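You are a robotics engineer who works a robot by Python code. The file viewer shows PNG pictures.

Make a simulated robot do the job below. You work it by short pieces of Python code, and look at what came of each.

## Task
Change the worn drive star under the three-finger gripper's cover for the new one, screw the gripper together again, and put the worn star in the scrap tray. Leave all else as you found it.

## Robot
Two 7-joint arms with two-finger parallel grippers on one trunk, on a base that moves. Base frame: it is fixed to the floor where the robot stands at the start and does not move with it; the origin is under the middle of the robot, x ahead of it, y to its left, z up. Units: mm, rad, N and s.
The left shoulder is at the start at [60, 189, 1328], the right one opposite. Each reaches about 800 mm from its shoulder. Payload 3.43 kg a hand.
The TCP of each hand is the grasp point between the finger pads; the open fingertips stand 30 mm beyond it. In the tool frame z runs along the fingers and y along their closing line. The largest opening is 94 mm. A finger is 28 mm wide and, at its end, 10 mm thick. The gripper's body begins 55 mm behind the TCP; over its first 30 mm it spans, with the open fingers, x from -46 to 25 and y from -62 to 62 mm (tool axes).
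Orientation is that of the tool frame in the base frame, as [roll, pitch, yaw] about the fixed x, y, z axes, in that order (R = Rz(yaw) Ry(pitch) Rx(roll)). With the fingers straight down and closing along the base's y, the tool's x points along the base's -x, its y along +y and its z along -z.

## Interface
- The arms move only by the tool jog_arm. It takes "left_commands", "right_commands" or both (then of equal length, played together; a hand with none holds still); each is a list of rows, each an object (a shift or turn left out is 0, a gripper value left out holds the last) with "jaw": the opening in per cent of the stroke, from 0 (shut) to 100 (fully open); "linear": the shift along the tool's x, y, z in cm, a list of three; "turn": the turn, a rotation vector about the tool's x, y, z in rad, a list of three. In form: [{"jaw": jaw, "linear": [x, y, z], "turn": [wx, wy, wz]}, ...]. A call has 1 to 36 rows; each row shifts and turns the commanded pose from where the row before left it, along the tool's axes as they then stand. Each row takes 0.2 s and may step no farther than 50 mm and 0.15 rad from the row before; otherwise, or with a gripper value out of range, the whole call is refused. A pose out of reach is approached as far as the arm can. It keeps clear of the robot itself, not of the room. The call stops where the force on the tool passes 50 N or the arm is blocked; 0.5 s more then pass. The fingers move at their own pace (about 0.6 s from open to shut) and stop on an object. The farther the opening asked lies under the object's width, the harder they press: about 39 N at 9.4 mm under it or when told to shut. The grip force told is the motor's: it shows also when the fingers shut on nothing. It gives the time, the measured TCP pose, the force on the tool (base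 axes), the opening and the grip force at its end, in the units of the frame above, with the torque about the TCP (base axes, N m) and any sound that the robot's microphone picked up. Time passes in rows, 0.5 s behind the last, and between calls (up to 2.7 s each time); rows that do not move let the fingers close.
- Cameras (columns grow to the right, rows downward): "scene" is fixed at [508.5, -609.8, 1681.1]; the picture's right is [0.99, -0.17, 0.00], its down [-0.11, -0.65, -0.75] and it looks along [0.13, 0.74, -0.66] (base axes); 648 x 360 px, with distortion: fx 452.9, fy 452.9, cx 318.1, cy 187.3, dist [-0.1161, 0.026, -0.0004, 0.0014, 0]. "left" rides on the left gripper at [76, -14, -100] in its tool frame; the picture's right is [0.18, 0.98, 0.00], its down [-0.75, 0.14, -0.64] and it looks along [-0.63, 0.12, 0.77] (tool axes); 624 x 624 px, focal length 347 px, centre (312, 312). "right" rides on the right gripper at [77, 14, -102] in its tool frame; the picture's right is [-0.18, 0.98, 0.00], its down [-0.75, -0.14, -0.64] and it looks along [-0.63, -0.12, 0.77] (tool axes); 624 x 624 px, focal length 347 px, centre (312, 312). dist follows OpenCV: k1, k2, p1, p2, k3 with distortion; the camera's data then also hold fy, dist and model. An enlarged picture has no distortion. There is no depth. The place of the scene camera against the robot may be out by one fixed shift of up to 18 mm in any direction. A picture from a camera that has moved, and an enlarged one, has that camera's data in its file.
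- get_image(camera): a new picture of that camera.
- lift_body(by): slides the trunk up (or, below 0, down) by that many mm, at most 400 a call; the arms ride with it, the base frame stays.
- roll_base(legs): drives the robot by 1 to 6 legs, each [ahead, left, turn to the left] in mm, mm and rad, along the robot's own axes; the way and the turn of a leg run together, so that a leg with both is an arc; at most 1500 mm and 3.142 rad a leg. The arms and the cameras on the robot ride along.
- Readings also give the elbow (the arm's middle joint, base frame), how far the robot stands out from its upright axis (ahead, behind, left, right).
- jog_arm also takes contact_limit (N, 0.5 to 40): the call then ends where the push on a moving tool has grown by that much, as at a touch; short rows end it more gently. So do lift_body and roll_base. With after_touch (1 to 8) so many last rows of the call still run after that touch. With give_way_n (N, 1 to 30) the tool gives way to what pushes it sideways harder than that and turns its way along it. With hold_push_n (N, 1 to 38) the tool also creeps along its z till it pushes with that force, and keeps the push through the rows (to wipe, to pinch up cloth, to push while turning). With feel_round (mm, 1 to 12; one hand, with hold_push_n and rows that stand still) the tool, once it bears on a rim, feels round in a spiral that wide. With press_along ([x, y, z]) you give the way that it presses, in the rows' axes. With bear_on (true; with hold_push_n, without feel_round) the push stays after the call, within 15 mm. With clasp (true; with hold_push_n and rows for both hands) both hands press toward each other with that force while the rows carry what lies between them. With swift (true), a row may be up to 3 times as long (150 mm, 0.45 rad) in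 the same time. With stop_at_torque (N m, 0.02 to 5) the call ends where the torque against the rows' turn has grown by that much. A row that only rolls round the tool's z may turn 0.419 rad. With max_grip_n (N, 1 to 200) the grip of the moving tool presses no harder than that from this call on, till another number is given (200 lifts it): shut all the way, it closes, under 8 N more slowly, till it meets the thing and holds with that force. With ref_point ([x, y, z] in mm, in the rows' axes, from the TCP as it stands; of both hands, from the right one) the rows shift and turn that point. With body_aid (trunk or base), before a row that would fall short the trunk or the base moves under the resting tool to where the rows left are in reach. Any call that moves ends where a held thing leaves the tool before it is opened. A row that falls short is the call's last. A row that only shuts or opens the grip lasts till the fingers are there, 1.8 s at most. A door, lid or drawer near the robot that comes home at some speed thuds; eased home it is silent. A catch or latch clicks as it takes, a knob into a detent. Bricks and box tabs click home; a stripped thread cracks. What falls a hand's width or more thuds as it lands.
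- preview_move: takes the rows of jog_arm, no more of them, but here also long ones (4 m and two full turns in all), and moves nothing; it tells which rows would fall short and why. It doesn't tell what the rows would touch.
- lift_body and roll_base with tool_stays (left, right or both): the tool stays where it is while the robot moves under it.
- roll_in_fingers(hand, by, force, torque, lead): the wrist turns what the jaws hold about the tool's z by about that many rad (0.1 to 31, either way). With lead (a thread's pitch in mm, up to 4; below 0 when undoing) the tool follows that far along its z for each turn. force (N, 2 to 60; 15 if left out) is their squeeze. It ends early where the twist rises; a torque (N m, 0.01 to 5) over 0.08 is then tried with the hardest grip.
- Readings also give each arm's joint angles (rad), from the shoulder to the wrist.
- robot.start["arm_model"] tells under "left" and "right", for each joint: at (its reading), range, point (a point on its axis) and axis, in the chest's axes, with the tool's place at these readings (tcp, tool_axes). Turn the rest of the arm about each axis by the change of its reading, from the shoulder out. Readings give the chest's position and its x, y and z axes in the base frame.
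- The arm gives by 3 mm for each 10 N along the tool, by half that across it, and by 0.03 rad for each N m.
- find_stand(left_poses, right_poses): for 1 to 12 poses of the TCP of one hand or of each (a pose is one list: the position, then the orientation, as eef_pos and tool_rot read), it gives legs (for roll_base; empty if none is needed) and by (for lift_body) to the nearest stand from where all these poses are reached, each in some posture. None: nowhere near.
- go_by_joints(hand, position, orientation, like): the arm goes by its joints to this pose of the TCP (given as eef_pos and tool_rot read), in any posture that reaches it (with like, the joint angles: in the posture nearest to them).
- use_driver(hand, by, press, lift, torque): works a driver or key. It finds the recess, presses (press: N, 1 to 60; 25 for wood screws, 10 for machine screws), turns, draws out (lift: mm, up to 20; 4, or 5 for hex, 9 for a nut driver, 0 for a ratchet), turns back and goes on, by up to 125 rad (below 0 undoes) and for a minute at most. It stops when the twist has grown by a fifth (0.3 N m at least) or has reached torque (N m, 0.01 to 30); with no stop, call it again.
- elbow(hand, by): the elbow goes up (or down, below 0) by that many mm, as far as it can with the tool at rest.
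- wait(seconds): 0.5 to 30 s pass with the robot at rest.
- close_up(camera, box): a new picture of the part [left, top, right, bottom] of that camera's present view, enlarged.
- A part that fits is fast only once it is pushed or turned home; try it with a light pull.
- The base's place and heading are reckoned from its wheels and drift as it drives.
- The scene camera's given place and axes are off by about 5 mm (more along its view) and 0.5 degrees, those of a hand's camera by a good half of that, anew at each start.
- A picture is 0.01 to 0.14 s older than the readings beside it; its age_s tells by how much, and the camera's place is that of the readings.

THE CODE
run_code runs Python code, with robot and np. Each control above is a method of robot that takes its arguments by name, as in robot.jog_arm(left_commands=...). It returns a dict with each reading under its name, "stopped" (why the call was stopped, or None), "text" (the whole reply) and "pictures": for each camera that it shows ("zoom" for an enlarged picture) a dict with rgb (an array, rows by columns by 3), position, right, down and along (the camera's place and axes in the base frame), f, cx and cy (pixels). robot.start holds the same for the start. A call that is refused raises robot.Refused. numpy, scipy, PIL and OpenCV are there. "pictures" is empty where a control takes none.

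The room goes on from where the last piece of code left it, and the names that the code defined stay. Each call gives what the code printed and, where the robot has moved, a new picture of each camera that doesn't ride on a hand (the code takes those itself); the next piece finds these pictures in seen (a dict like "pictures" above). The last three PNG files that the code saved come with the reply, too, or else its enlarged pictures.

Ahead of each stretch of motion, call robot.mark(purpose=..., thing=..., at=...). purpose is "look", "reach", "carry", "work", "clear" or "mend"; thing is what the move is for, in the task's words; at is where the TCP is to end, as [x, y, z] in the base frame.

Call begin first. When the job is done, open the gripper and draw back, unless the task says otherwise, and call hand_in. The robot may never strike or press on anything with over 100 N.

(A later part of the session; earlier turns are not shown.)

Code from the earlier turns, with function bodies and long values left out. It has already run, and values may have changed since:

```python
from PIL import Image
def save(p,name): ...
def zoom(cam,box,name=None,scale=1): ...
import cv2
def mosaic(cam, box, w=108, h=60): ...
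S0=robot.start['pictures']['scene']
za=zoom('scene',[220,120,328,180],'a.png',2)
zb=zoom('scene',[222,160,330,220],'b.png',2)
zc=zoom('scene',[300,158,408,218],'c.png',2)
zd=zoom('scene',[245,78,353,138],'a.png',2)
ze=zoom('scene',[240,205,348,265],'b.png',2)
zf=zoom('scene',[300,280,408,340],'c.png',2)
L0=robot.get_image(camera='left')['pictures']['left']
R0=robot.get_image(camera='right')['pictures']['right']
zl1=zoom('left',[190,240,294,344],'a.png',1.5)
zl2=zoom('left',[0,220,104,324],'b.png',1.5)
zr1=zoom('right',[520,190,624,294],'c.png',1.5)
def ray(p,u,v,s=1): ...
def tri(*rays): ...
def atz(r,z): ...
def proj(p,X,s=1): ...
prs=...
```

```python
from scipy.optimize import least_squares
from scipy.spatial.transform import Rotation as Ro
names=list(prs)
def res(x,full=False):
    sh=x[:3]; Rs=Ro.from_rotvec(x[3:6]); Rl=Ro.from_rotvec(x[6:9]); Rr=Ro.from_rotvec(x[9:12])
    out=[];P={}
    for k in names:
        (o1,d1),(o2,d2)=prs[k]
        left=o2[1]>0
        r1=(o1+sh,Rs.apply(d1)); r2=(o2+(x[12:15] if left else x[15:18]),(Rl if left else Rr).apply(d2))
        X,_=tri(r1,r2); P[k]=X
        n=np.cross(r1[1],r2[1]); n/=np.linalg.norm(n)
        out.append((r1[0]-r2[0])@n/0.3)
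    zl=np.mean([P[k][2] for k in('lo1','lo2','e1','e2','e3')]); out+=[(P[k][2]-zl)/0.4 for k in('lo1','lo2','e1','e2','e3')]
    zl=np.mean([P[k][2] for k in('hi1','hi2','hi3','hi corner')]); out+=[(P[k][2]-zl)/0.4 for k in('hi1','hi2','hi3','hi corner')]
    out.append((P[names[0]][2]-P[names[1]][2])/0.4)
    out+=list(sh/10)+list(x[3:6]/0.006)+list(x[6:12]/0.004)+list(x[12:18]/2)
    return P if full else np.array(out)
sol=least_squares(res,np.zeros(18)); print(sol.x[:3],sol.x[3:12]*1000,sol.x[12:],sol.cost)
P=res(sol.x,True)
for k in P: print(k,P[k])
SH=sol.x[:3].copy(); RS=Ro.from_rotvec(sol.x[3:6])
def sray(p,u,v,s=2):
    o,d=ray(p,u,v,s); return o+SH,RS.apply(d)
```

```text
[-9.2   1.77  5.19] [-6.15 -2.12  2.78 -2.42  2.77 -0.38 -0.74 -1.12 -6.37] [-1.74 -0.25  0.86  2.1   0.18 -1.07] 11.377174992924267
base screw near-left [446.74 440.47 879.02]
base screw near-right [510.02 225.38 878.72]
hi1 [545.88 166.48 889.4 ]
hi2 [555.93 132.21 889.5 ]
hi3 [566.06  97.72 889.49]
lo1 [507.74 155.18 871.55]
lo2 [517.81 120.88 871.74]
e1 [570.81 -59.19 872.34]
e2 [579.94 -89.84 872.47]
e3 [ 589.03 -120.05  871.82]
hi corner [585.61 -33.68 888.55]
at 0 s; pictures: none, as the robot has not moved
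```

```python
A=atz(sray(za,230,451),879);B=atz(sray(zb,540,557),879);C=atz(sray(zb,1110,371),879)
print(A,B,C,np.linalg.norm(A-B),np.linalg.norm(C-B)); ctr=(A+C)/2; print('ctr',ctr,'angle',np.degrees(np.arctan2(*(C-B)[[1,0]])))
# cover rim points (top edge) in za
rim=[(372,365),(380,405),(430,462),(500,495),(600,511),(700,507),(780,485),(850,440),(895,385),(906,330),(378,320),(400,289)]
def fitc(pts):
    pts=np.array(pts)[:,:2]; A_=np.c_[2*pts,np.ones(len(pts))]; s=np.linalg.lstsq(A_,(pts**2).sum(1),rcond=None)[0]
    r=np.sqrt(s[2]+s[0]**2+s[1]**2); return s[:2],r,np.abs(np.linalg.norm(pts-s[:2],axis=1)-r).max()
for z in (940,950,955,960,970): print(z,fitc([atz(sray(za,*p),z) for p in rim]))
for nm,pp in dict(cs=[(431,380),(815,399),(671,194)],js=[(603,372),(818,198),(473,184)]).items():
    for z in (960,965,970,975,980,985):
        q=[atz(sray(za,*p),z) for p in pp]; print(nm,z,fitc(q)[:2],[np.round(np.degrees(np.arctan2(*(a[:2]-fitc(q)[0])[::-1])),1) for a in q])
for nm,p in dict(tip=(527,252),bend=(712,500),short=(847,463),mark=(622,372)).items(): print(nm,atz(sray(zc,*p),872))
for p in [(903,254),(1100,197),(1081,382)]: print('star',atz(sray(zf,*p),865))
for p in [(78,182),(320,127),(148,278),(394,218)]: print('H',atz(sray(zd,*p),868))
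for p in [(712,372),(1010,265),(1275,455),(962,585)]: print('tray',atz(sray(zd,*p),888))
```

```text
[446.72 440.48 879.  ] [510.09 225.16 879.  ] [639.71 263.35 879.  ] 224.44573892867749 135.12956740789295
ctr [543.22 351.91 879.  ] angle 16.41509931186616
940 (array([544.7 , 385.27]), np.float64(61.20759305455321), np.float64(0.7546840244446997))
950 (array([544.1 , 371.96]), np.float64(60.387432752221926), np.float64(0.7445715229280836))
955 (array([543.79, 365.31]), np.float64(59.97735260105314), np.float64(0.7395152721723051))
960 (array([543.49, 358.65]), np.float64(59.56727244988635), np.float64(0.7344590214159439))
970 (array([542.88, 345.34]), np.float64(58.74711214755027), np.float64(0.724346519905346))
cs 960 (array([544.33, 367.24]), np.float64(49.43010042069614)) [np.float64(-163.9), np.float64(-44.0), np.float64(76.2)]
cs 965 (array([544.02, 360.53]), np.float64(49.08980780330427)) [np.float64(-163.9), np.float64(-44.0), np.float64(76.2)]
cs 970 (array([543.71, 353.82]), np.float64(48.74951518591602)) [np.float64(-163.9), np.float64(-44.0), np.float64(76.2)]
cs 975 (array([543.4, 347.1]), np.float64(48.409222568524406)) [np.float64(-163.9), np.float64(-44.0), np.float64(76.2)]
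cs 980 (array([543.09, 340.39]), np.float64(48.06892995113921)) [np.float64(-163.9), np.float64(-44.0), np.float64(76.2)]
cs 985 (array([542.78, 333.67]), np.float64(47.72863733374959)) [np.float64(-163.9), np.float64(-44.0), np.float64(76.2)]
js 960 (array([545.13, 395.25]), np.float64(46.178349036213845)) [np.float64(-103.1), np.float64(16.2), np.float64(137.2)]
js 965 (array([544.81, 388.35]), np.float64(45.86044251515422)) [np.float64(-103.1), np.float64(16.2), np.float64(137.2)]
js 970 (array([544.49, 381.44]), np.float64(45.542535994099715)) [np.float64(-103.1), np.float64(16.2), np.float64(137.2)]
js 975 (array([544.18, 374.53]), np.float64(45.22462947303982)) [np.float64(-103.1), np.float64(16.2), np.float64(137.2)]
js 980 (array([543.86, 367.63]), np.float64(44.90672295198383)) [np.float64(-103.1), np.float64(16.2), np.float64(137.2)]
js 985 (array([543.55, 360.72]), np.float64(44.58881643092235)) [np.float64(-103.1), np.float64(16.2), np.float64(137.2)]
tip [728.86 305.87 872.  ]
bend [751.52 218.14 872.  ]
short [783.67 224.8  872.  ]
mark [741.33 262.1  872.  ]
star [715.55 -87.71 865.  ]
star [754.68 -81.81 865.  ]
star [ 740.03 -118.91  865.  ]
H [501.77 820.16 868.  ]
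H [576.03 840.96 868.  ]
H [518.75 762.15 868.  ]
H [592.81 784.2  868.  ]
tray [669.23 653.7  888.  ]
tray [761.3  695.94 888.  ]
tray [814.14 587.53 888.  ]
tray [719.11 540.27 888.  ]
at 0 s; pictures: none, as the robot has not moved
```

```python
zg=zoom('scene',[100,35,208,95],'a.png',2)
zgl=zoom('left',[100,190,260,350],'b.png',1.5)
zgr=zoom('right',[390,180,550,340],'c.png',1.5)
def sproj(p,X,s=2):
    d=RS.inv().apply(np.array(X,float)-SH-p['position'])
    return proj(p,p['position']+d,s)
print(sproj(za,[543.2,351.9,965]),sproj(za,[543.2,351.9,980]))
```

```text
[639.38 345.99] [635.02 291.35]
at 0 s; pictures: a.png, b.png, c.png
```

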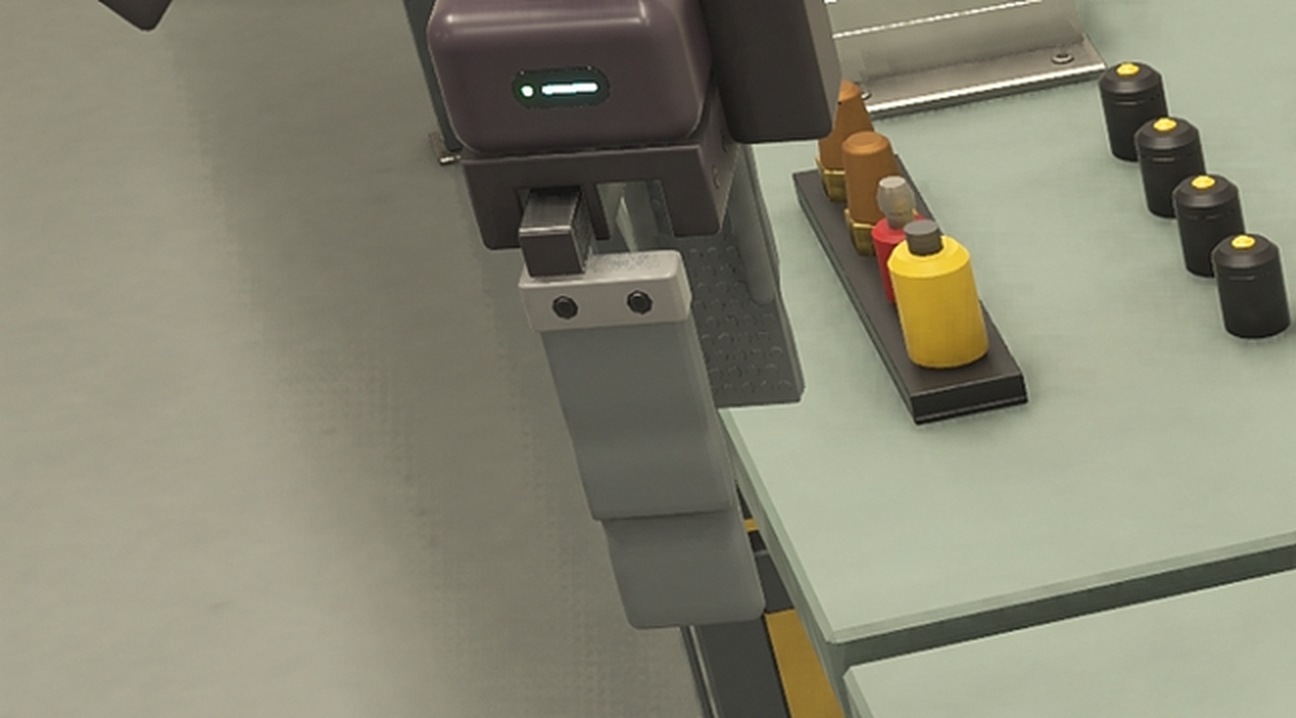

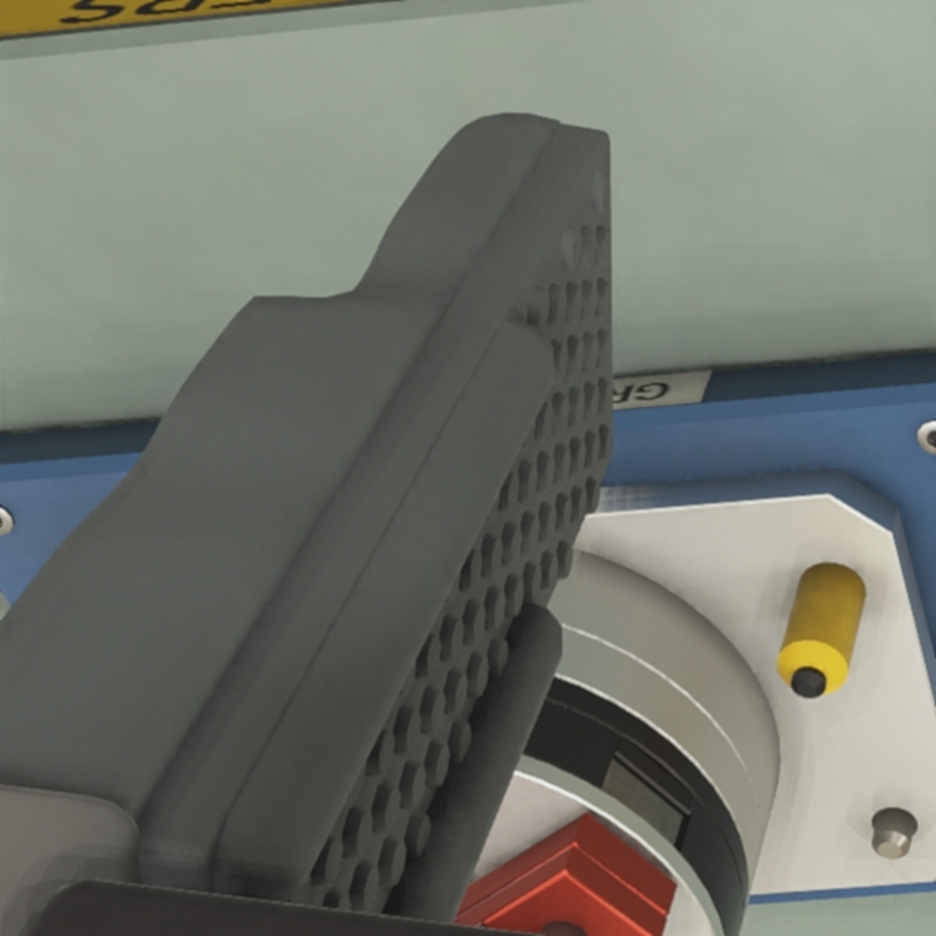

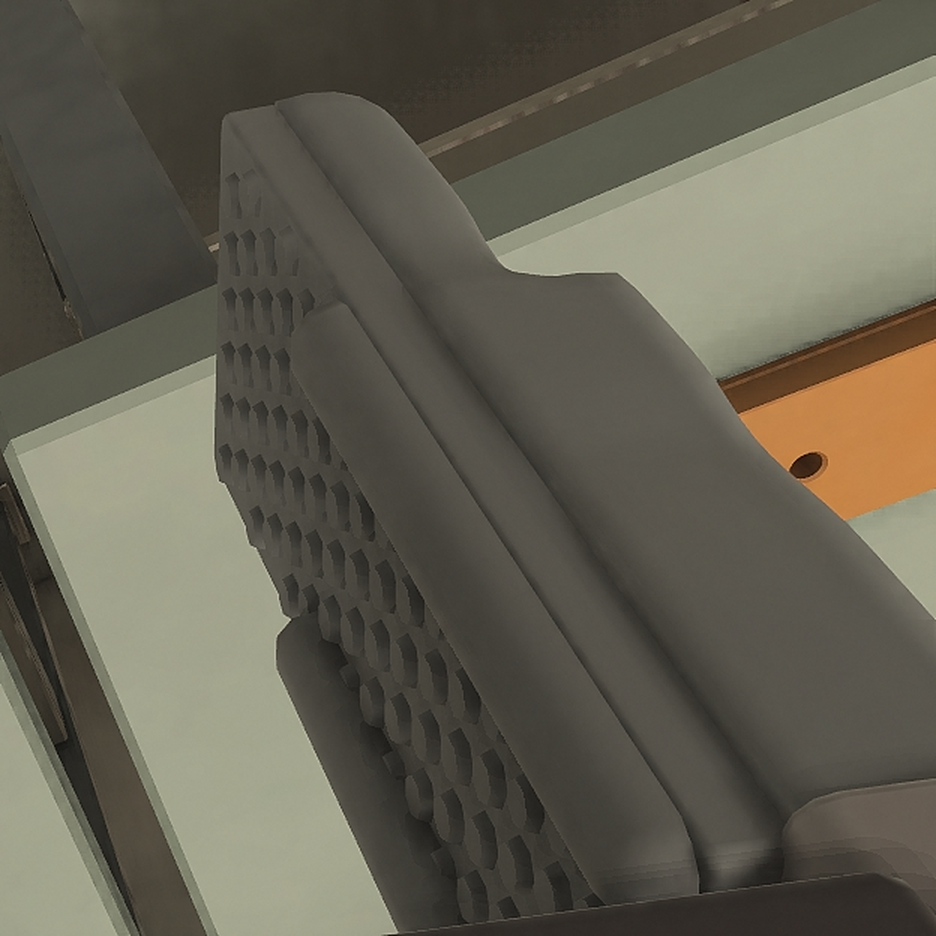

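```python
TH=np.radians(16.35); U=np.array([np.cos(TH),np.sin(TH),0]); V=np.array([-np.sin(TH),np.cos(TH),0]); Zv=np.array([0,0,1.])
def uv(X): return np.array([X@U,X@V,X[2]])
for p in [(5,207),(300,177),(620,146)]: print('edge',uv(atz(ray(L0,*p),858)))
for p in [(440,90),(480,85),(78,130),(40,133)]: print('leg foot',uv(atz(ray(L0,*p),0)))
for p in [(200,10),(170,8),(135,2)]: print('base',atz(ray(L0,*p),50),atz(ray(L0,*p),200))
for p in [(377,190),(479,309),(571,201),(439,95)]: print('sheet',uv(atz(sray(S0,*p,1),858)))
AM=robot.start['arm_model']
def fk(side,q):
    m=AM[side]; R=np.eye(3); t=np.zeros(3); pts=[]
    for i in range(7):
        a=np.array(m['axis'][i]);a=a/np.linalg.norm(a); p=np.array(m['point'][i])
        pts.append(R@p+t)
        Ri=Ro.from_rotvec(a*(q[i]-m['at'][i])).as_matrix()
        t=R@(p-Ri@p)+t; R=R@Ri
    return R@np.array(m['tcp'])+t, R@np.array(m['tool_axes']).T, np.array(pts)
def ik(side,pos,Rm,q0=None):
    m=AM[side]; rg=np.array(m['range']); q0=np.array(m['at'] if q0 is None else q0)
    def f(q):
        p,R,_=fk(side,q); return np.r_[p-pos,200*Ro.from_matrix(R@Rm.T).as_rotvec(),0.3*(q-q0)]
    s=least_squares(f,np.clip(q0,rg[:,0]+.03,rg[:,1]-.03),bounds=(rg[:,0]+.02,rg[:,1]-.02))
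    return s.x,np.linalg.norm(s.fun[:6])
def Rdown(yaw):
    # tool z down; tool -x (the way the camera looks) along heading yaw
    return Ro.from_euler('z',yaw).as_matrix()@np.diag([-1.,1,-1])
def chest(u,v,z,u0,v0,h=1327.4): return np.array([u-u0,v-v0,z-h])
for u0,v0 in [(220,90),(250,90),(250,120)]:
    print(u0,v0)
    for nm,side,(u,v,z) in [('key','left',(785,60,897)),('scrF','right',(664,185,1085)),('scrL','right',(644,227,1065)),('scrL2','right',(598,223,1085)),('near','left',(571,185,1000)),('rack','left',(571,-65,920)),('e','right',(531,-217,950)),('star','right',(680,-299,900)),('tray','left',(870,386,905)),('covR','right',(770,145,890)),('covL','left',(770,255,890))]:
        q,e=ik(side,chest(u,v,z,u0,v0),Rdown(0)); print('  ',nm,side,q,round(e,1))
```

```text
edge [454.35  -6.05 858.  ]
edge [454.49 362.46 858.  ]
edge [456.3  719.63 858.  ]
leg foot [518.84 769.67   0.  ]
leg foot [517.81 890.68   0.  ]
leg foot [ 513.76 -410.78    0.  ]
leg foot [ 509.74 -541.83    0.  ]
base [225.7  166.59  50.  ] [221.83 203.12 200.  ]
base [236.25  88.56  50.  ] [231.09 134.67 200.  ]
base [240.96  -0.95  50.  ] [235.22  56.15 200.  ]
sheet [852.86  23.06 858.  ]
sheet [ 852.97 -398.2   858.  ]
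sheet [1312.87 -249.38  858.  ]
sheet [1321.95  359.94  858.  ]
220 90
   key left [-0.41  1.88 -0.21  0.53  0.    0.94  0.41] 3.3
   scrF right [-0.64  0.87  0.22  1.35  0.    0.7   0.64] 0.0
   scrL right [-0.73  0.95  0.2   1.29  0.    0.7   0.73] 0.0
   scrL2 right [-0.79  0.78  0.27  1.46  0.    0.63  0.79] 0.0
   near left [-0.31  0.6   0.67  1.79  0.01  0.08  0.3 ] 0.0
   rack left [-0.87  1.19  0.34  1.18  0.    0.43  0.86] 0.0
   e right [ 0.44  0.75  0.71  1.78  0.01 -0.1  -0.44] 0.0
   star right [ 0.46  1.28  0.28  1.18 -0.    0.4  -0.46] 0.0
   tray left [ 0.18  1.92 -0.21  0.39  0.    0.94 -0.18] 33.2
   covR right [-0.46  1.9  -0.21  0.51  0.    0.94  0.46] 2.9
   covL left [-0.05  1.45  0.18  0.92  0.    0.58  0.05] 0.0
250 90
   key left [-0.43  1.6   0.06  0.74  0.    0.75  0.43] 0.0
   scrF right [-0.67  0.79  0.27  1.46  0.    0.63  0.67] 0.0
   scrL right [-0.77  0.87  0.25  1.39  0.    0.63  0.77] 0.0
   scrL2 right [-0.84  0.72  0.31  1.55  0.    0.57  0.84] 0.0
   near left [-0.34  0.54  0.75  1.85  0.64  0.   -0.3 ] 0.0
   rack left [-0.92  1.14  0.39  1.25  0.    0.36  0.92] 0.0
   e right [ 0.49  0.71  0.78  1.83  0.   -0.17 -0.49] 0.0
   star right [ 0.49  1.2   0.35  1.28 -0.    0.3  -0.49] 0.0
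   tray left [ 0.19  1.88 -0.21  0.49  0.    0.94 -0.19] 14.1
   covR right [-0.49  1.63  0.02  0.75  0.    0.74  0.49] 0.0
   covL left [-0.05  1.34  0.29  1.06  0.    0.46  0.05] 0.0
250 120
   key left [-0.48  1.71 -0.03  0.61  0.    0.85  0.48] 0.0
   scrF right [-0.62  0.73  0.3   1.53  0.    0.58  0.62] 0.0
   scrL right [-0.72  0.81  0.29  1.47  0.    0.57  0.72] 0.0
   scrL2 right [-0.79  0.66  0.35  1.63  0.    0.51  0.79] 0.0
   near left [-0.44  0.63  0.6   1.9   0.69  0.   -0.25] 0.0
   rack left [-0.96  1.21  0.33  1.16  0.    0.45  0.96] 0.0
   e right [ 0.59  0.73  0.74  1.8   0.01 -0.13 -0.59] 0.0
   star right [ 0.55  1.25  0.31  1.23 -0.    0.36 -0.55] 0.0
   tray left [ 0.14  1.87 -0.21  0.5   0.    0.94 -0.14] 11.0
   covR right [-0.43  1.55  0.08  0.85  0.    0.66  0.43] 0.0
   covL left [-0.12  1.34  0.28  1.05  0.    0.47  0.11] 0.0
at 0 s; pictures: none, as the robot has not moved
```

```python
from PIL import ImageDraw
zz=zoom('scene',[0,60,400,360])
im=Image.fromarray(zz['rgb']).resize((zz['rgb'].shape[1]*2,zz['rgb'].shape[0]*2),Image.LANCZOS); d=ImageDraw.Draw(im)
for z,c in [(858,'red'),(200,'blue')]:
  for x in (0,100,150,200,240):
    pts=[tuple(sproj(zz,[x,y,z],2)) for y in(-150,0,150)]
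    d.line(pts,fill=c); d.text(pts[2],f'{x}',fill=c)
im.save('a.png')
zz2=zoom('left',[100,0,260,160],'b.png',1.2)
```

```text
at 0 s; pictures: a.png, b.png
```

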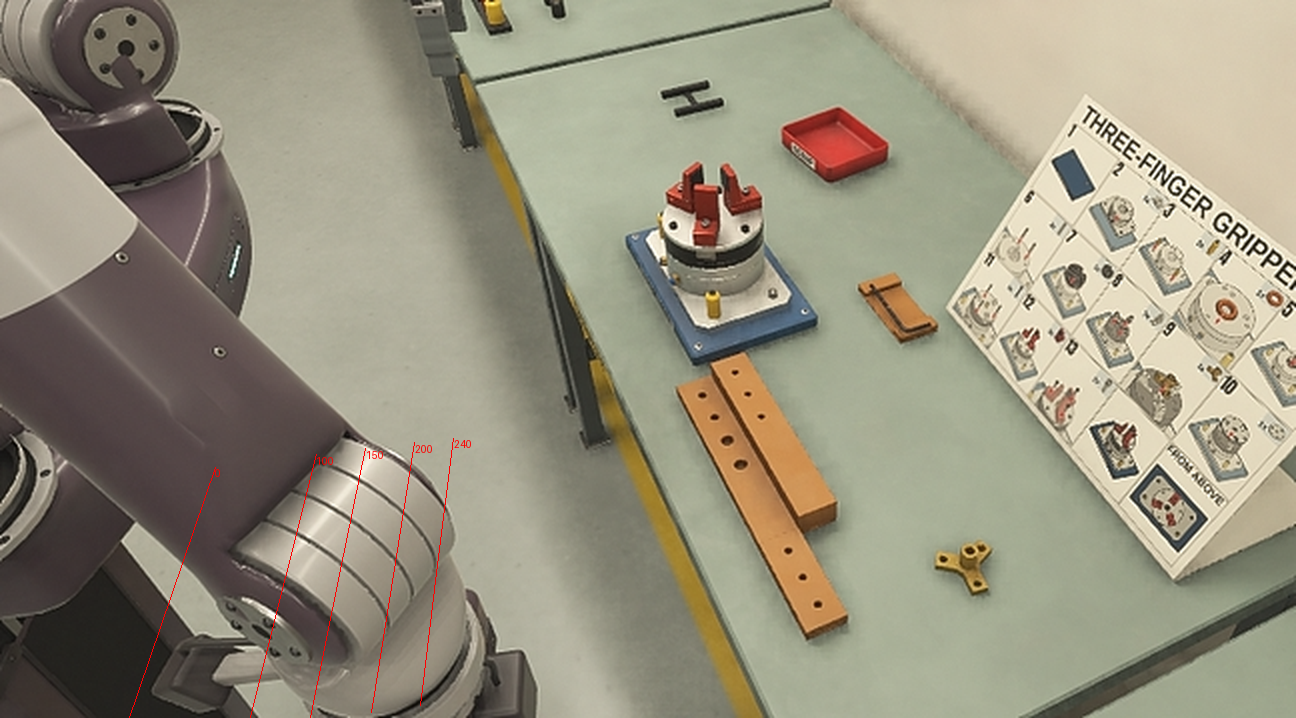

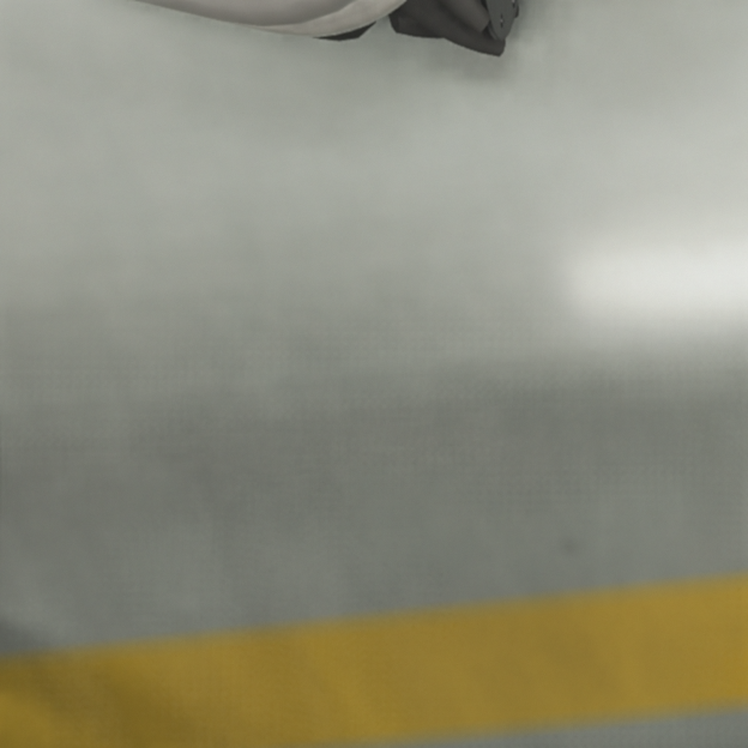

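```python
ST=dict(robot.start)
def upd(r):
    global ST
    ST={**ST,**{k:v for k,v in r.items() if k!='pictures'}}; return r
def pose(side): return np.array(ST[side+'_eef_pos'],float),Ro.from_euler('xyz',ST[side+'_tool_rot']).as_matrix()
def W(u,v,z): return u*U+v*V+z*Zv
tgt=W(250,100,0)[:2]-np.array([1.0,-1.3]); th=TH-0.001
Mx=np.array([[np.sin(th),-(1-np.cos(th))],[1-np.cos(th),np.sin(th)]])/th
a,l=np.linalg.solve(Mx,tgt); print(a,l,th)
robot.mark(purpose='reach',thing='three-finger gripper on the bench',at=[float(x) for x in W(520,578,1171)])
r=upd(robot.roll_base(legs=[[float(a),float(l),float(th)]])); print(r['text'])
L1=robot.get_image(camera='left')['pictures']['left']; R1=robot.get_image(camera='right')['pictures']['right']
save(L1,'a.png'); save(R1,'b.png')
```

```text
233.1516418032276 136.53784840175732 0.2843613327010729
t: 2.4
left_eef_pos: [334.4, 701.5, 1169.4]
left_tool_rot: [-3.141, -0.003, -2.853]
left_contact_force: [0.8, -0.8, -1.0]
left_wrist_torque: [-0.01, 0.04, -0.01]
left_opening: 94.0
left_finger_force: 0.1
left_joint angles: [0.946, 0.291, 0.408, 1.833, -0.002, 0.609, -0.944]
left_elbow: [272.8, 527.7, 1579.4]
right_eef_pos: [668.5, -91.5, 1178.8]
right_tool_rot: [-3.14, -0.002, -2.853]
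right_contact_force: [0.0, 0.0, 0.4]
right_wrist_torque: [-0.01, 0.05, -0.01]
right_opening: 94.0
right_finger_force: 0.1
right_joint angles: [0.552, 0.318, 0.325, 1.88, -0.002, 0.62, -0.552]
right_elbow: [489.7, -44.4, 1585.8]
trunk travel left (down, up): [-900.0, 90.0]
robot x, y, heading: [208.0, 164.6, 0.286]
stands out: [422.0, 253.0, 542.0, 437.0]
chest position: [212.1, 166.0, 1327.0]
chest axes: [[0.9589, 0.2837, -0.0021], [-0.2837, 0.9589, -0.001], [0.0017, 0.0015, 1.0]]
at 2 s; pictures: scene, a.png, b.png
```

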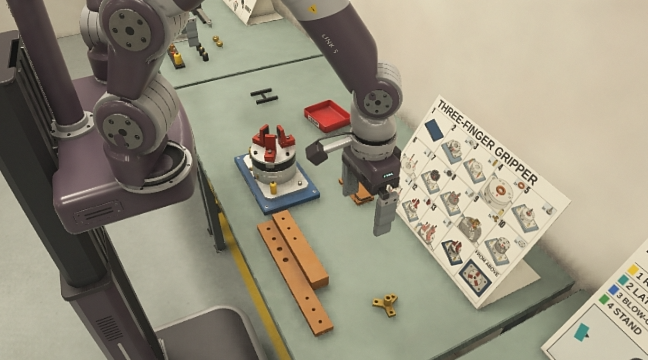

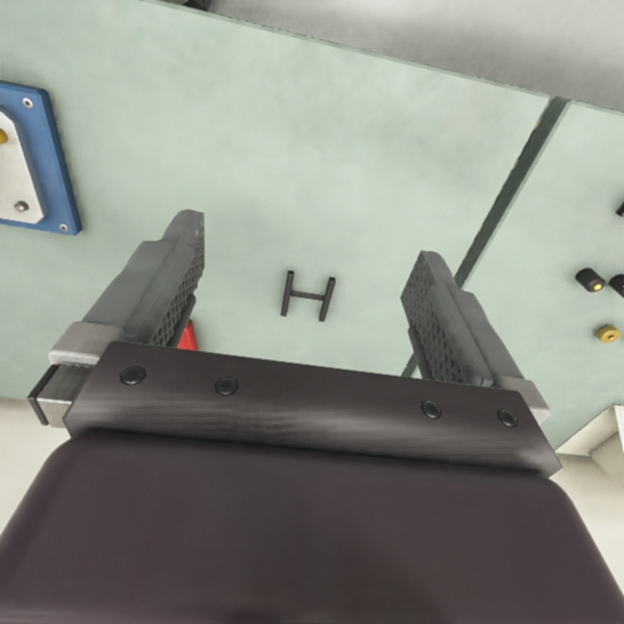

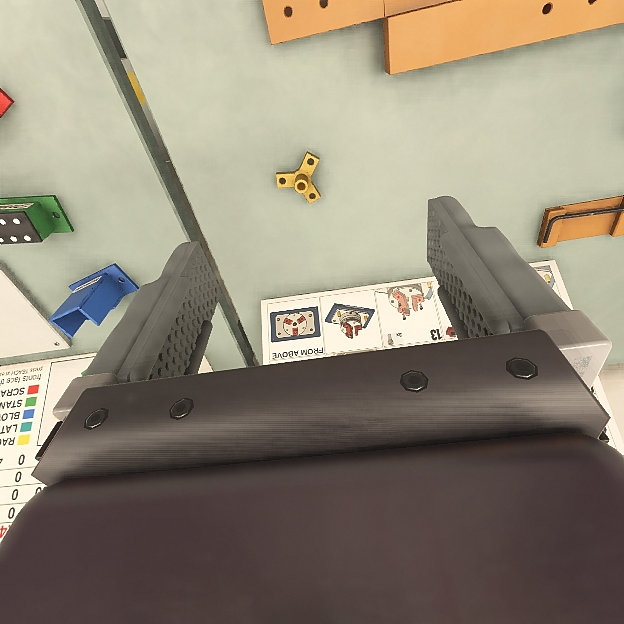

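```python
R1star=zoom('right',[248,126,352,230],'a.png',1.5)
R1key=zoom('right',[520,170,624,274],'b.png',1.5)
R1sheet=zoom('right',[265,270,369,374],'c.png',1.5)
R1e=zoom('right',[255,0,359,104]); R1hi=zoom('right',[520,0,624,104])
L1base=zoom('left',[0,80,160,240])
```

```text
at 2 s; pictures: a.png, b.png, c.png
```

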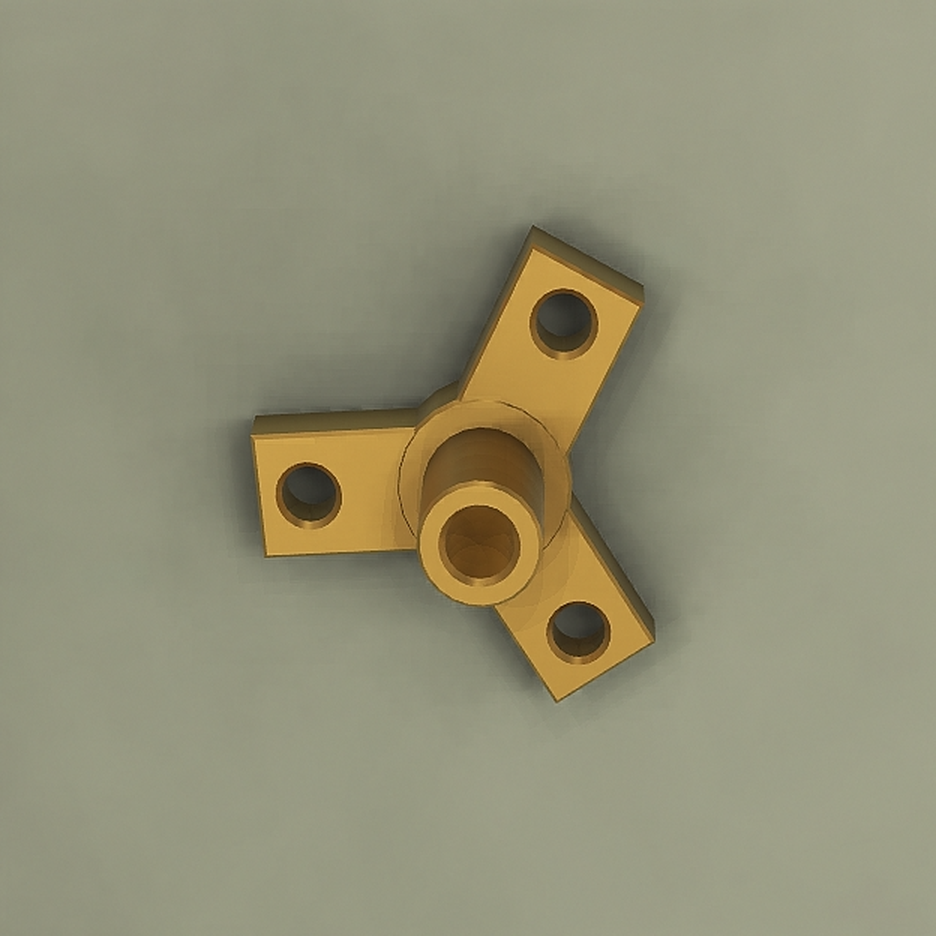

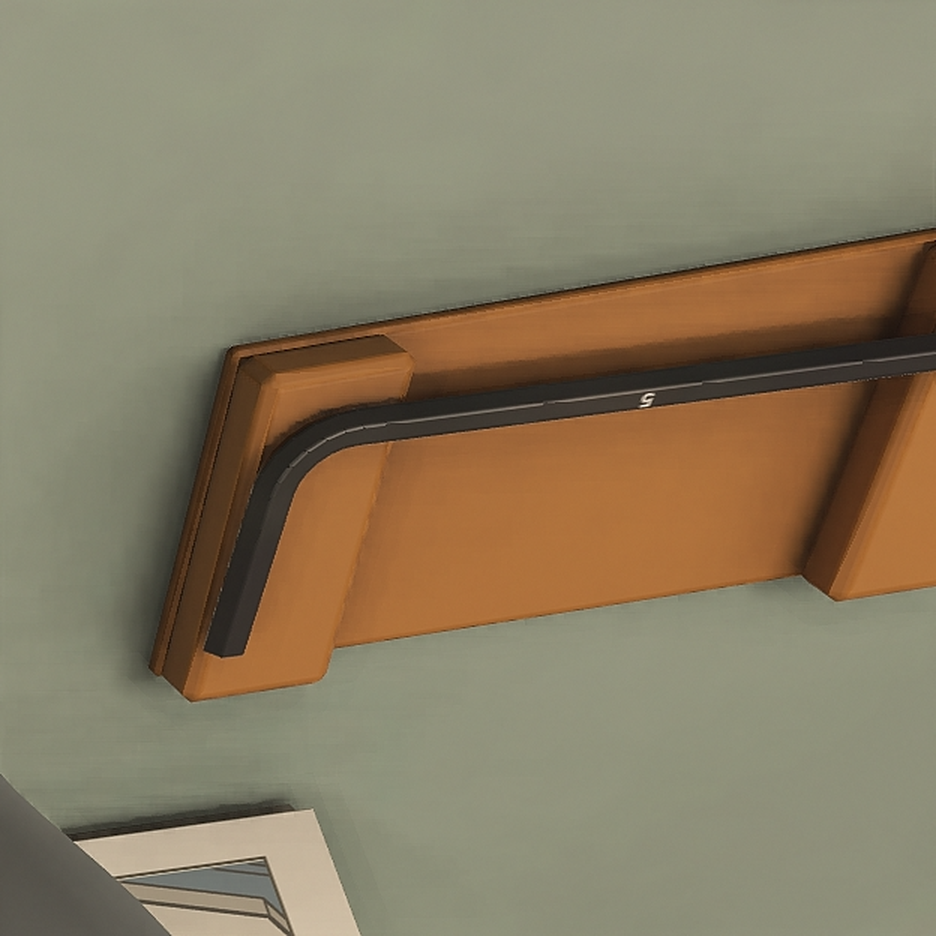

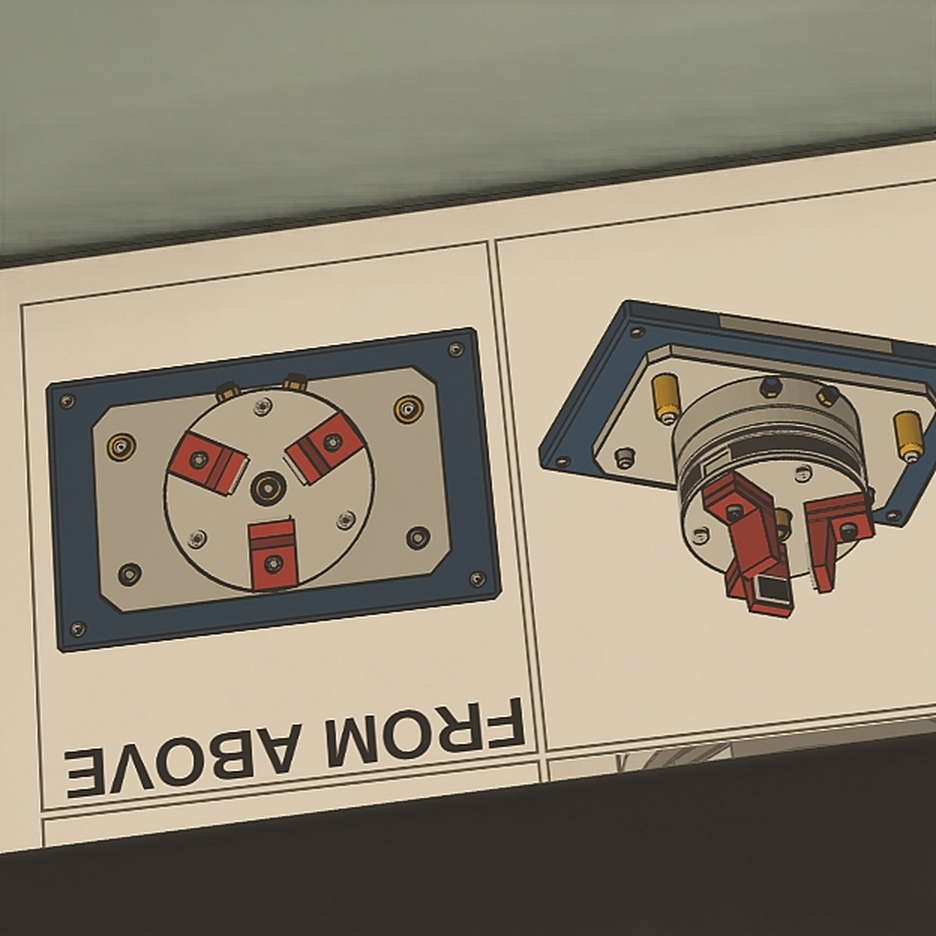

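```python
from scipy.interpolate import PchipInterpolator
from scipy.spatial.transform import Slerp
def RD(yaw_deg=0): return Rdown(TH+np.radians(yaw_deg))
def plan(side,wps,n=None,step=40,astep=0.125,start=None):
    p0,R0=pose(side) if start is None else start
    P=[p0];Rs=[R0]
    for w in wps:
        P.append(np.array(w[0],float)); Rs.append(Rs[-1] if w[1] is None else w[1])
    P=np.array(P); RR=Ro.from_matrix(np.array(Rs))
    seg=[max(np.linalg.norm(P[i+1]-P[i])/step,(RR[i].inv()*RR[i+1]).magnitude()/astep,1e-3) for i in range(len(P)-1)]
    s=np.r_[0,np.cumsum(seg)]
    Pl=np.array([uv(p) for p in P])
    f=PchipInterpolator(s,Pl) if len(P)>2 else (lambda x:Pl[0]+(Pl[1]-Pl[0])*x/s[-1])
    sl=Slerp(s,RR)
    N=n or max(1,int(np.ceil(s[-1]))+(2 if s[-1]>1.5 else (1 if s[-1]>0.3 else 0)))
    while True:
        w=np.ones(N)
        if N>=3: w[0]=.55;w[-1]=.4
        if N>=6: w[-2]=.8
        t=np.minimum(np.cumsum(w)/w.sum()*s[-1],s[-1])
        ps=[(W(*f(x)),sl(x).as_matrix()) for x in t]
        rows=[];pp,Rp=p0,R0;ok=True
        for p,R in ps:
            lin=Rp.T@(p-pp); rv=Ro.from_matrix(Rp.T@R).as_rotvec()
            if np.linalg.norm(lin)>49 or np.linalg.norm(rv)>0.148: ok=False
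            rows.append({'linear':[float(x) for x in lin/10],'turn':[float(x) for x in rv]}); pp,Rp=p,R
        if ok: return rows
        N+=1
def jawpct(mm): return float(np.clip(mm/94*100,0,100))
def brief(r,sides=('left','right')):
    for s in sides:
        p,R=pose(s); 
        print(s,'uvz',uv(p),'z-axis',np.round(uv(R[:,2]),3).tolist(),'yaw',round(np.degrees(np.arctan2(-R[:,0]@V,-R[:,0]@U)),2),'open',ST[s+'_opening'],'grip',ST[s+'_finger_force'],'F',uv(np.array(ST[s+'_contact_force'])),'T',np.round(uv(np.array(ST[s+'_wrist_torque'])),3).tolist())
    known=('left_','right_','t:','trunk travel','robot x','stands out','chest ')
    ex=[l for l in r['text'].split('\n') if not l.startswith(known) or 'mean' in l]
    print('t',r.get('t'),'stopped',r['stopped'],ex)
def mkrows(left=None,right=None,lj=None,rj=None,step=40,astep=0.125,hold=0):
    rows={}
    for s,w in(('left',left),('right',right)):
        if w is not None: rows[s]=plan(s,w,step=step,astep=astep)
    N=max(len(v) for v in rows.values())
    for s,w in(('left',left),('right',right)):
        if w is not None and len(rows[s])<N: rows[s]=plan(s,w,n=N,step=step,astep=astep)
    N=max(len(v) for v in rows.values())
    for s,j in(('left',lj),('right',rj)):
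        if j is not None and s not in rows: rows[s]=[]
        if s in rows:
            rows[s]+=[{} for _ in range(N+hold-len(rows[s]))]
            rows[s]=[r_ if r_ else {'linear':[0,0,0]} for r_ in rows[s]]
            if j is not None:
                j,at=(j if isinstance(j,tuple) else (j,0))
                rows[s][min(int(at*N),N-1)]['jaw']=jawpct(j)
    return {s+'_commands':v for s,v in rows.items()}
def go(left=None,right=None,lj=None,rj=None,step=40,astep=0.125,hold=0,preview=False,**kw):
    c=mkrows(left,right,lj,rj,step,astep,hold)
    if preview:
        r=robot.preview_move(**c); print(len(list(c.values())[0]),'rows:',r['text']); return r
    r=upd(robot.jog_arm(**c,**kw)); brief(r,[k[:-9] for k in c]); return r
def mark(p,t,X): robot.mark(purpose=p,thing=t,at=[round(float(x),1) for x in X])
def shot(cam,name=None):
    p=robot.get_image(camera=cam)['pictures'][cam]; p['tcp']=pose(cam) if cam!='scene' else None
    if name: save(p,name)
    return p
def zat(cam,X,size=104,name=None,scale=1.5,full=None):
    full=full or shot(cam); c=proj(full,X)
    x0=int(np.clip(c[0]-size/2,0,624-size)); y0=int(np.clip(c[1]-size/2,0,624-size))
    z=zoom(cam,[x0,y0,x0+size,y0+size],name,scale); z['tcp']=pose(cam); z['s']=scale; z['cam']=cam; return z
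GC=W(620,185,965)
print('key',uv(atz(ray(R1key,647,401,1.5),874)),uv(atz(ray(R1key,232,656,1.5),874)))
wp=[(W(630,200,1125),RD(0))]
go(left=wp,lj=94,preview=True)
mark('reach','hex key',wp[-1][0])
go(left=wp)
L2=shot('left','a.png')
L2g=zat('left',GC+[0,0,10],240,'b.png',1.8)
```

```text
key [779.6   40.73 874.  ] [810.71  -5.59 874.  ]
12 rows: every row is in reach
left uvz [ 627.28  197.19 1128.8 ] z-axis [-0.001, 0.002, -1.0] yaw 0.19 open 94.0 grip 0.1 F [-0.3  -0.33  0.  ] T [-0.015, -0.016, -0.02]
t 5.8 stopped None ["left joints allow a turn about the tool's z of: [3.142, -2.618]"]
at 6 s; pictures: scene, a.png, b.png
```

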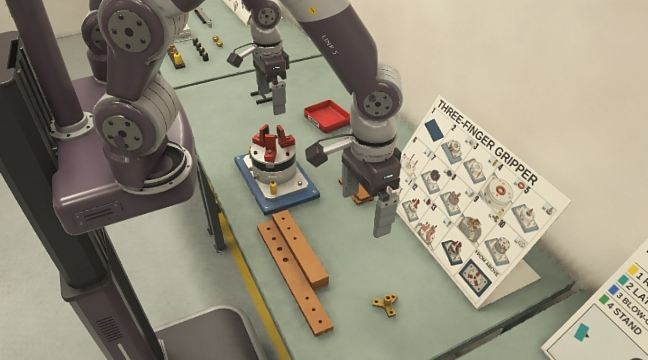

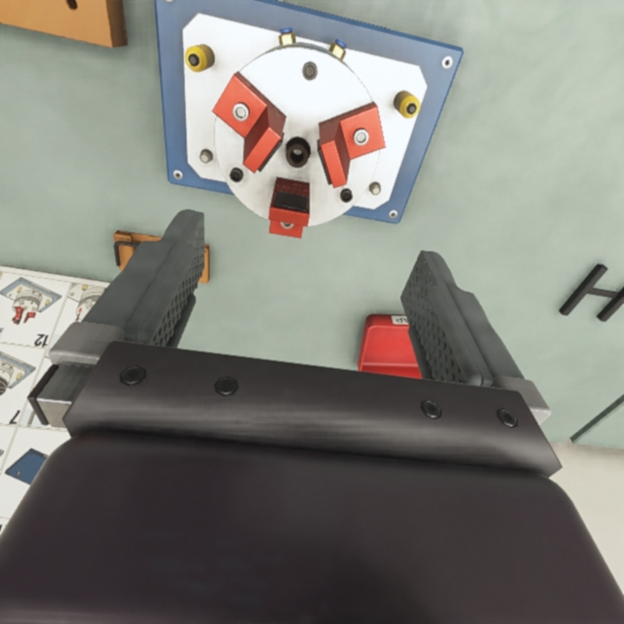

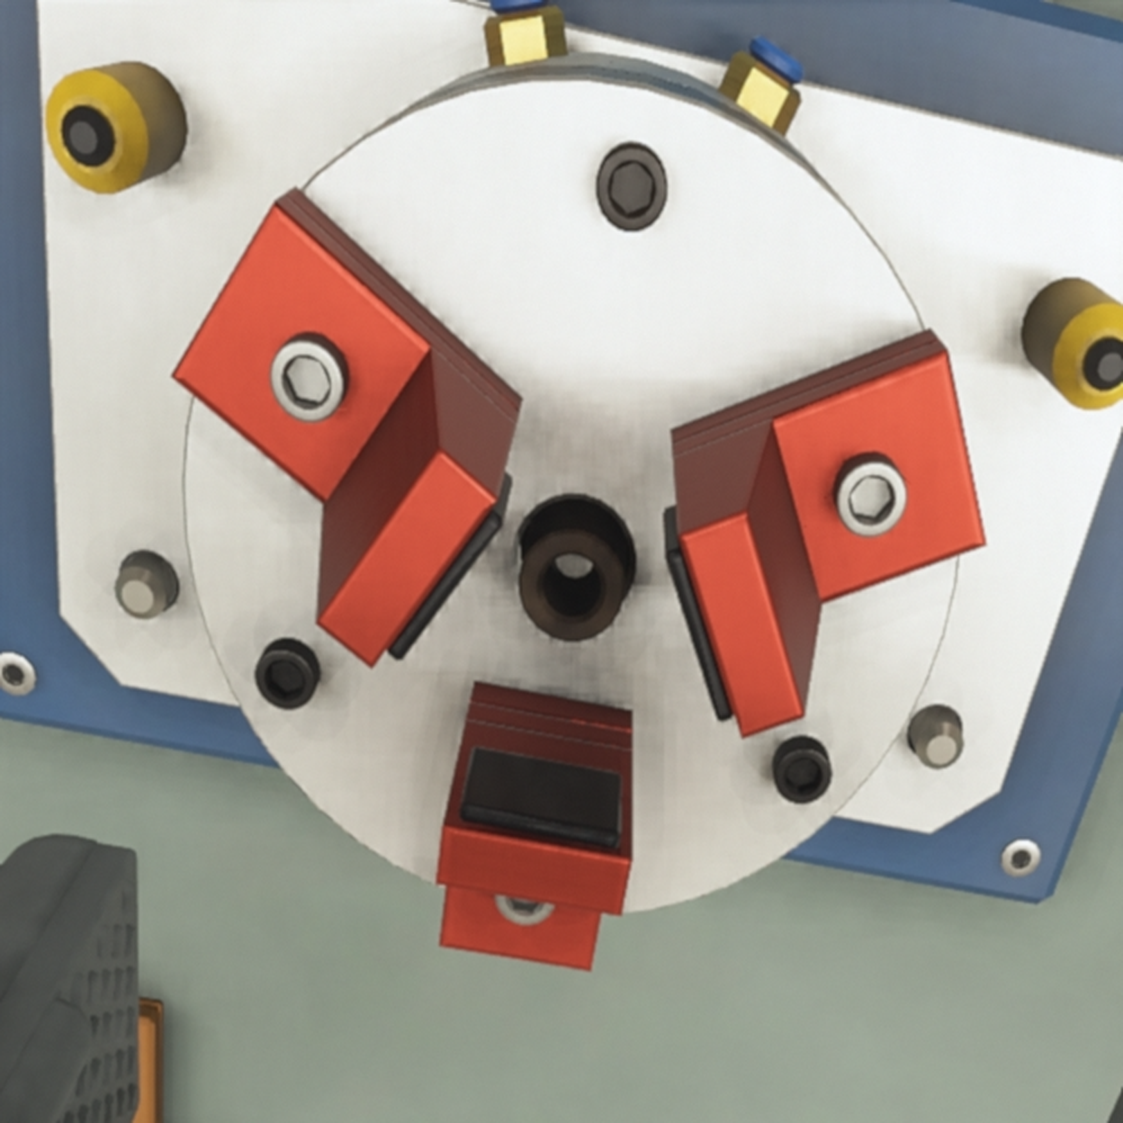

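```python
r=robot.get_image(camera='left'); print(r['text']); 
p,R=pose('left'); print(R.T@(L2['position']-p), R.T@L2['right'],R.T@L2['down'],R.T@L2['along'])
print({k:ST[k] for k in ('chest position','chest axes','left_eef_pos','left_tool_rot')})
```

```text
taken
[ 76.47 -13.58 -99.05] [ 0.18  0.98 -0.  ] [-0.75  0.14 -0.64] [-0.63  0.12  0.77]
{'chest position': [211.9, 162.5, 1326.9], 'chest axes': [[0.9589, 0.2836, -0.0014], [-0.2836, 0.9589, 0.0009], [0.0016, -0.0004, 1.0]], 'left_eef_pos': [546.4, 365.8, 1128.8], 'left_tool_rot': [3.14, -0.001, -2.853]}
at 6 s; pictures: none, as the robot has not moved
```

```python
def zpix(cam,c,size=104,name=None,scale=1.5):
    x0=int(np.clip(c[0]-size/2,0,624-size)); y0=int(np.clip(c[1]-size/2,0,624-size))
    z=zoom(cam,[x0,y0,x0+size,y0+size],name,scale); z['tcp']=pose(cam); z['s']=scale; z['cam']=cam; return z
L2a=zpix('left',(275,100),104,'a.png'); L2b=zpix('left',(335,165),104,'b.png'); L2c=zpix('left',(265,195),104,'c.png')
L2g['s']=1.8
print([ (z['cx'],z['cy'],z['f']) for z in (L2a,L2b,L2c,L2g)])
```

```text
[(534.0, 1584.0, 2083.7), (174.0, 1194.0, 2083.7), (594.0, 1014.0, 2083.7), (356.2, 730.6, 902.9)]
at 6 s; pictures: a.png, b.png, c.png
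```

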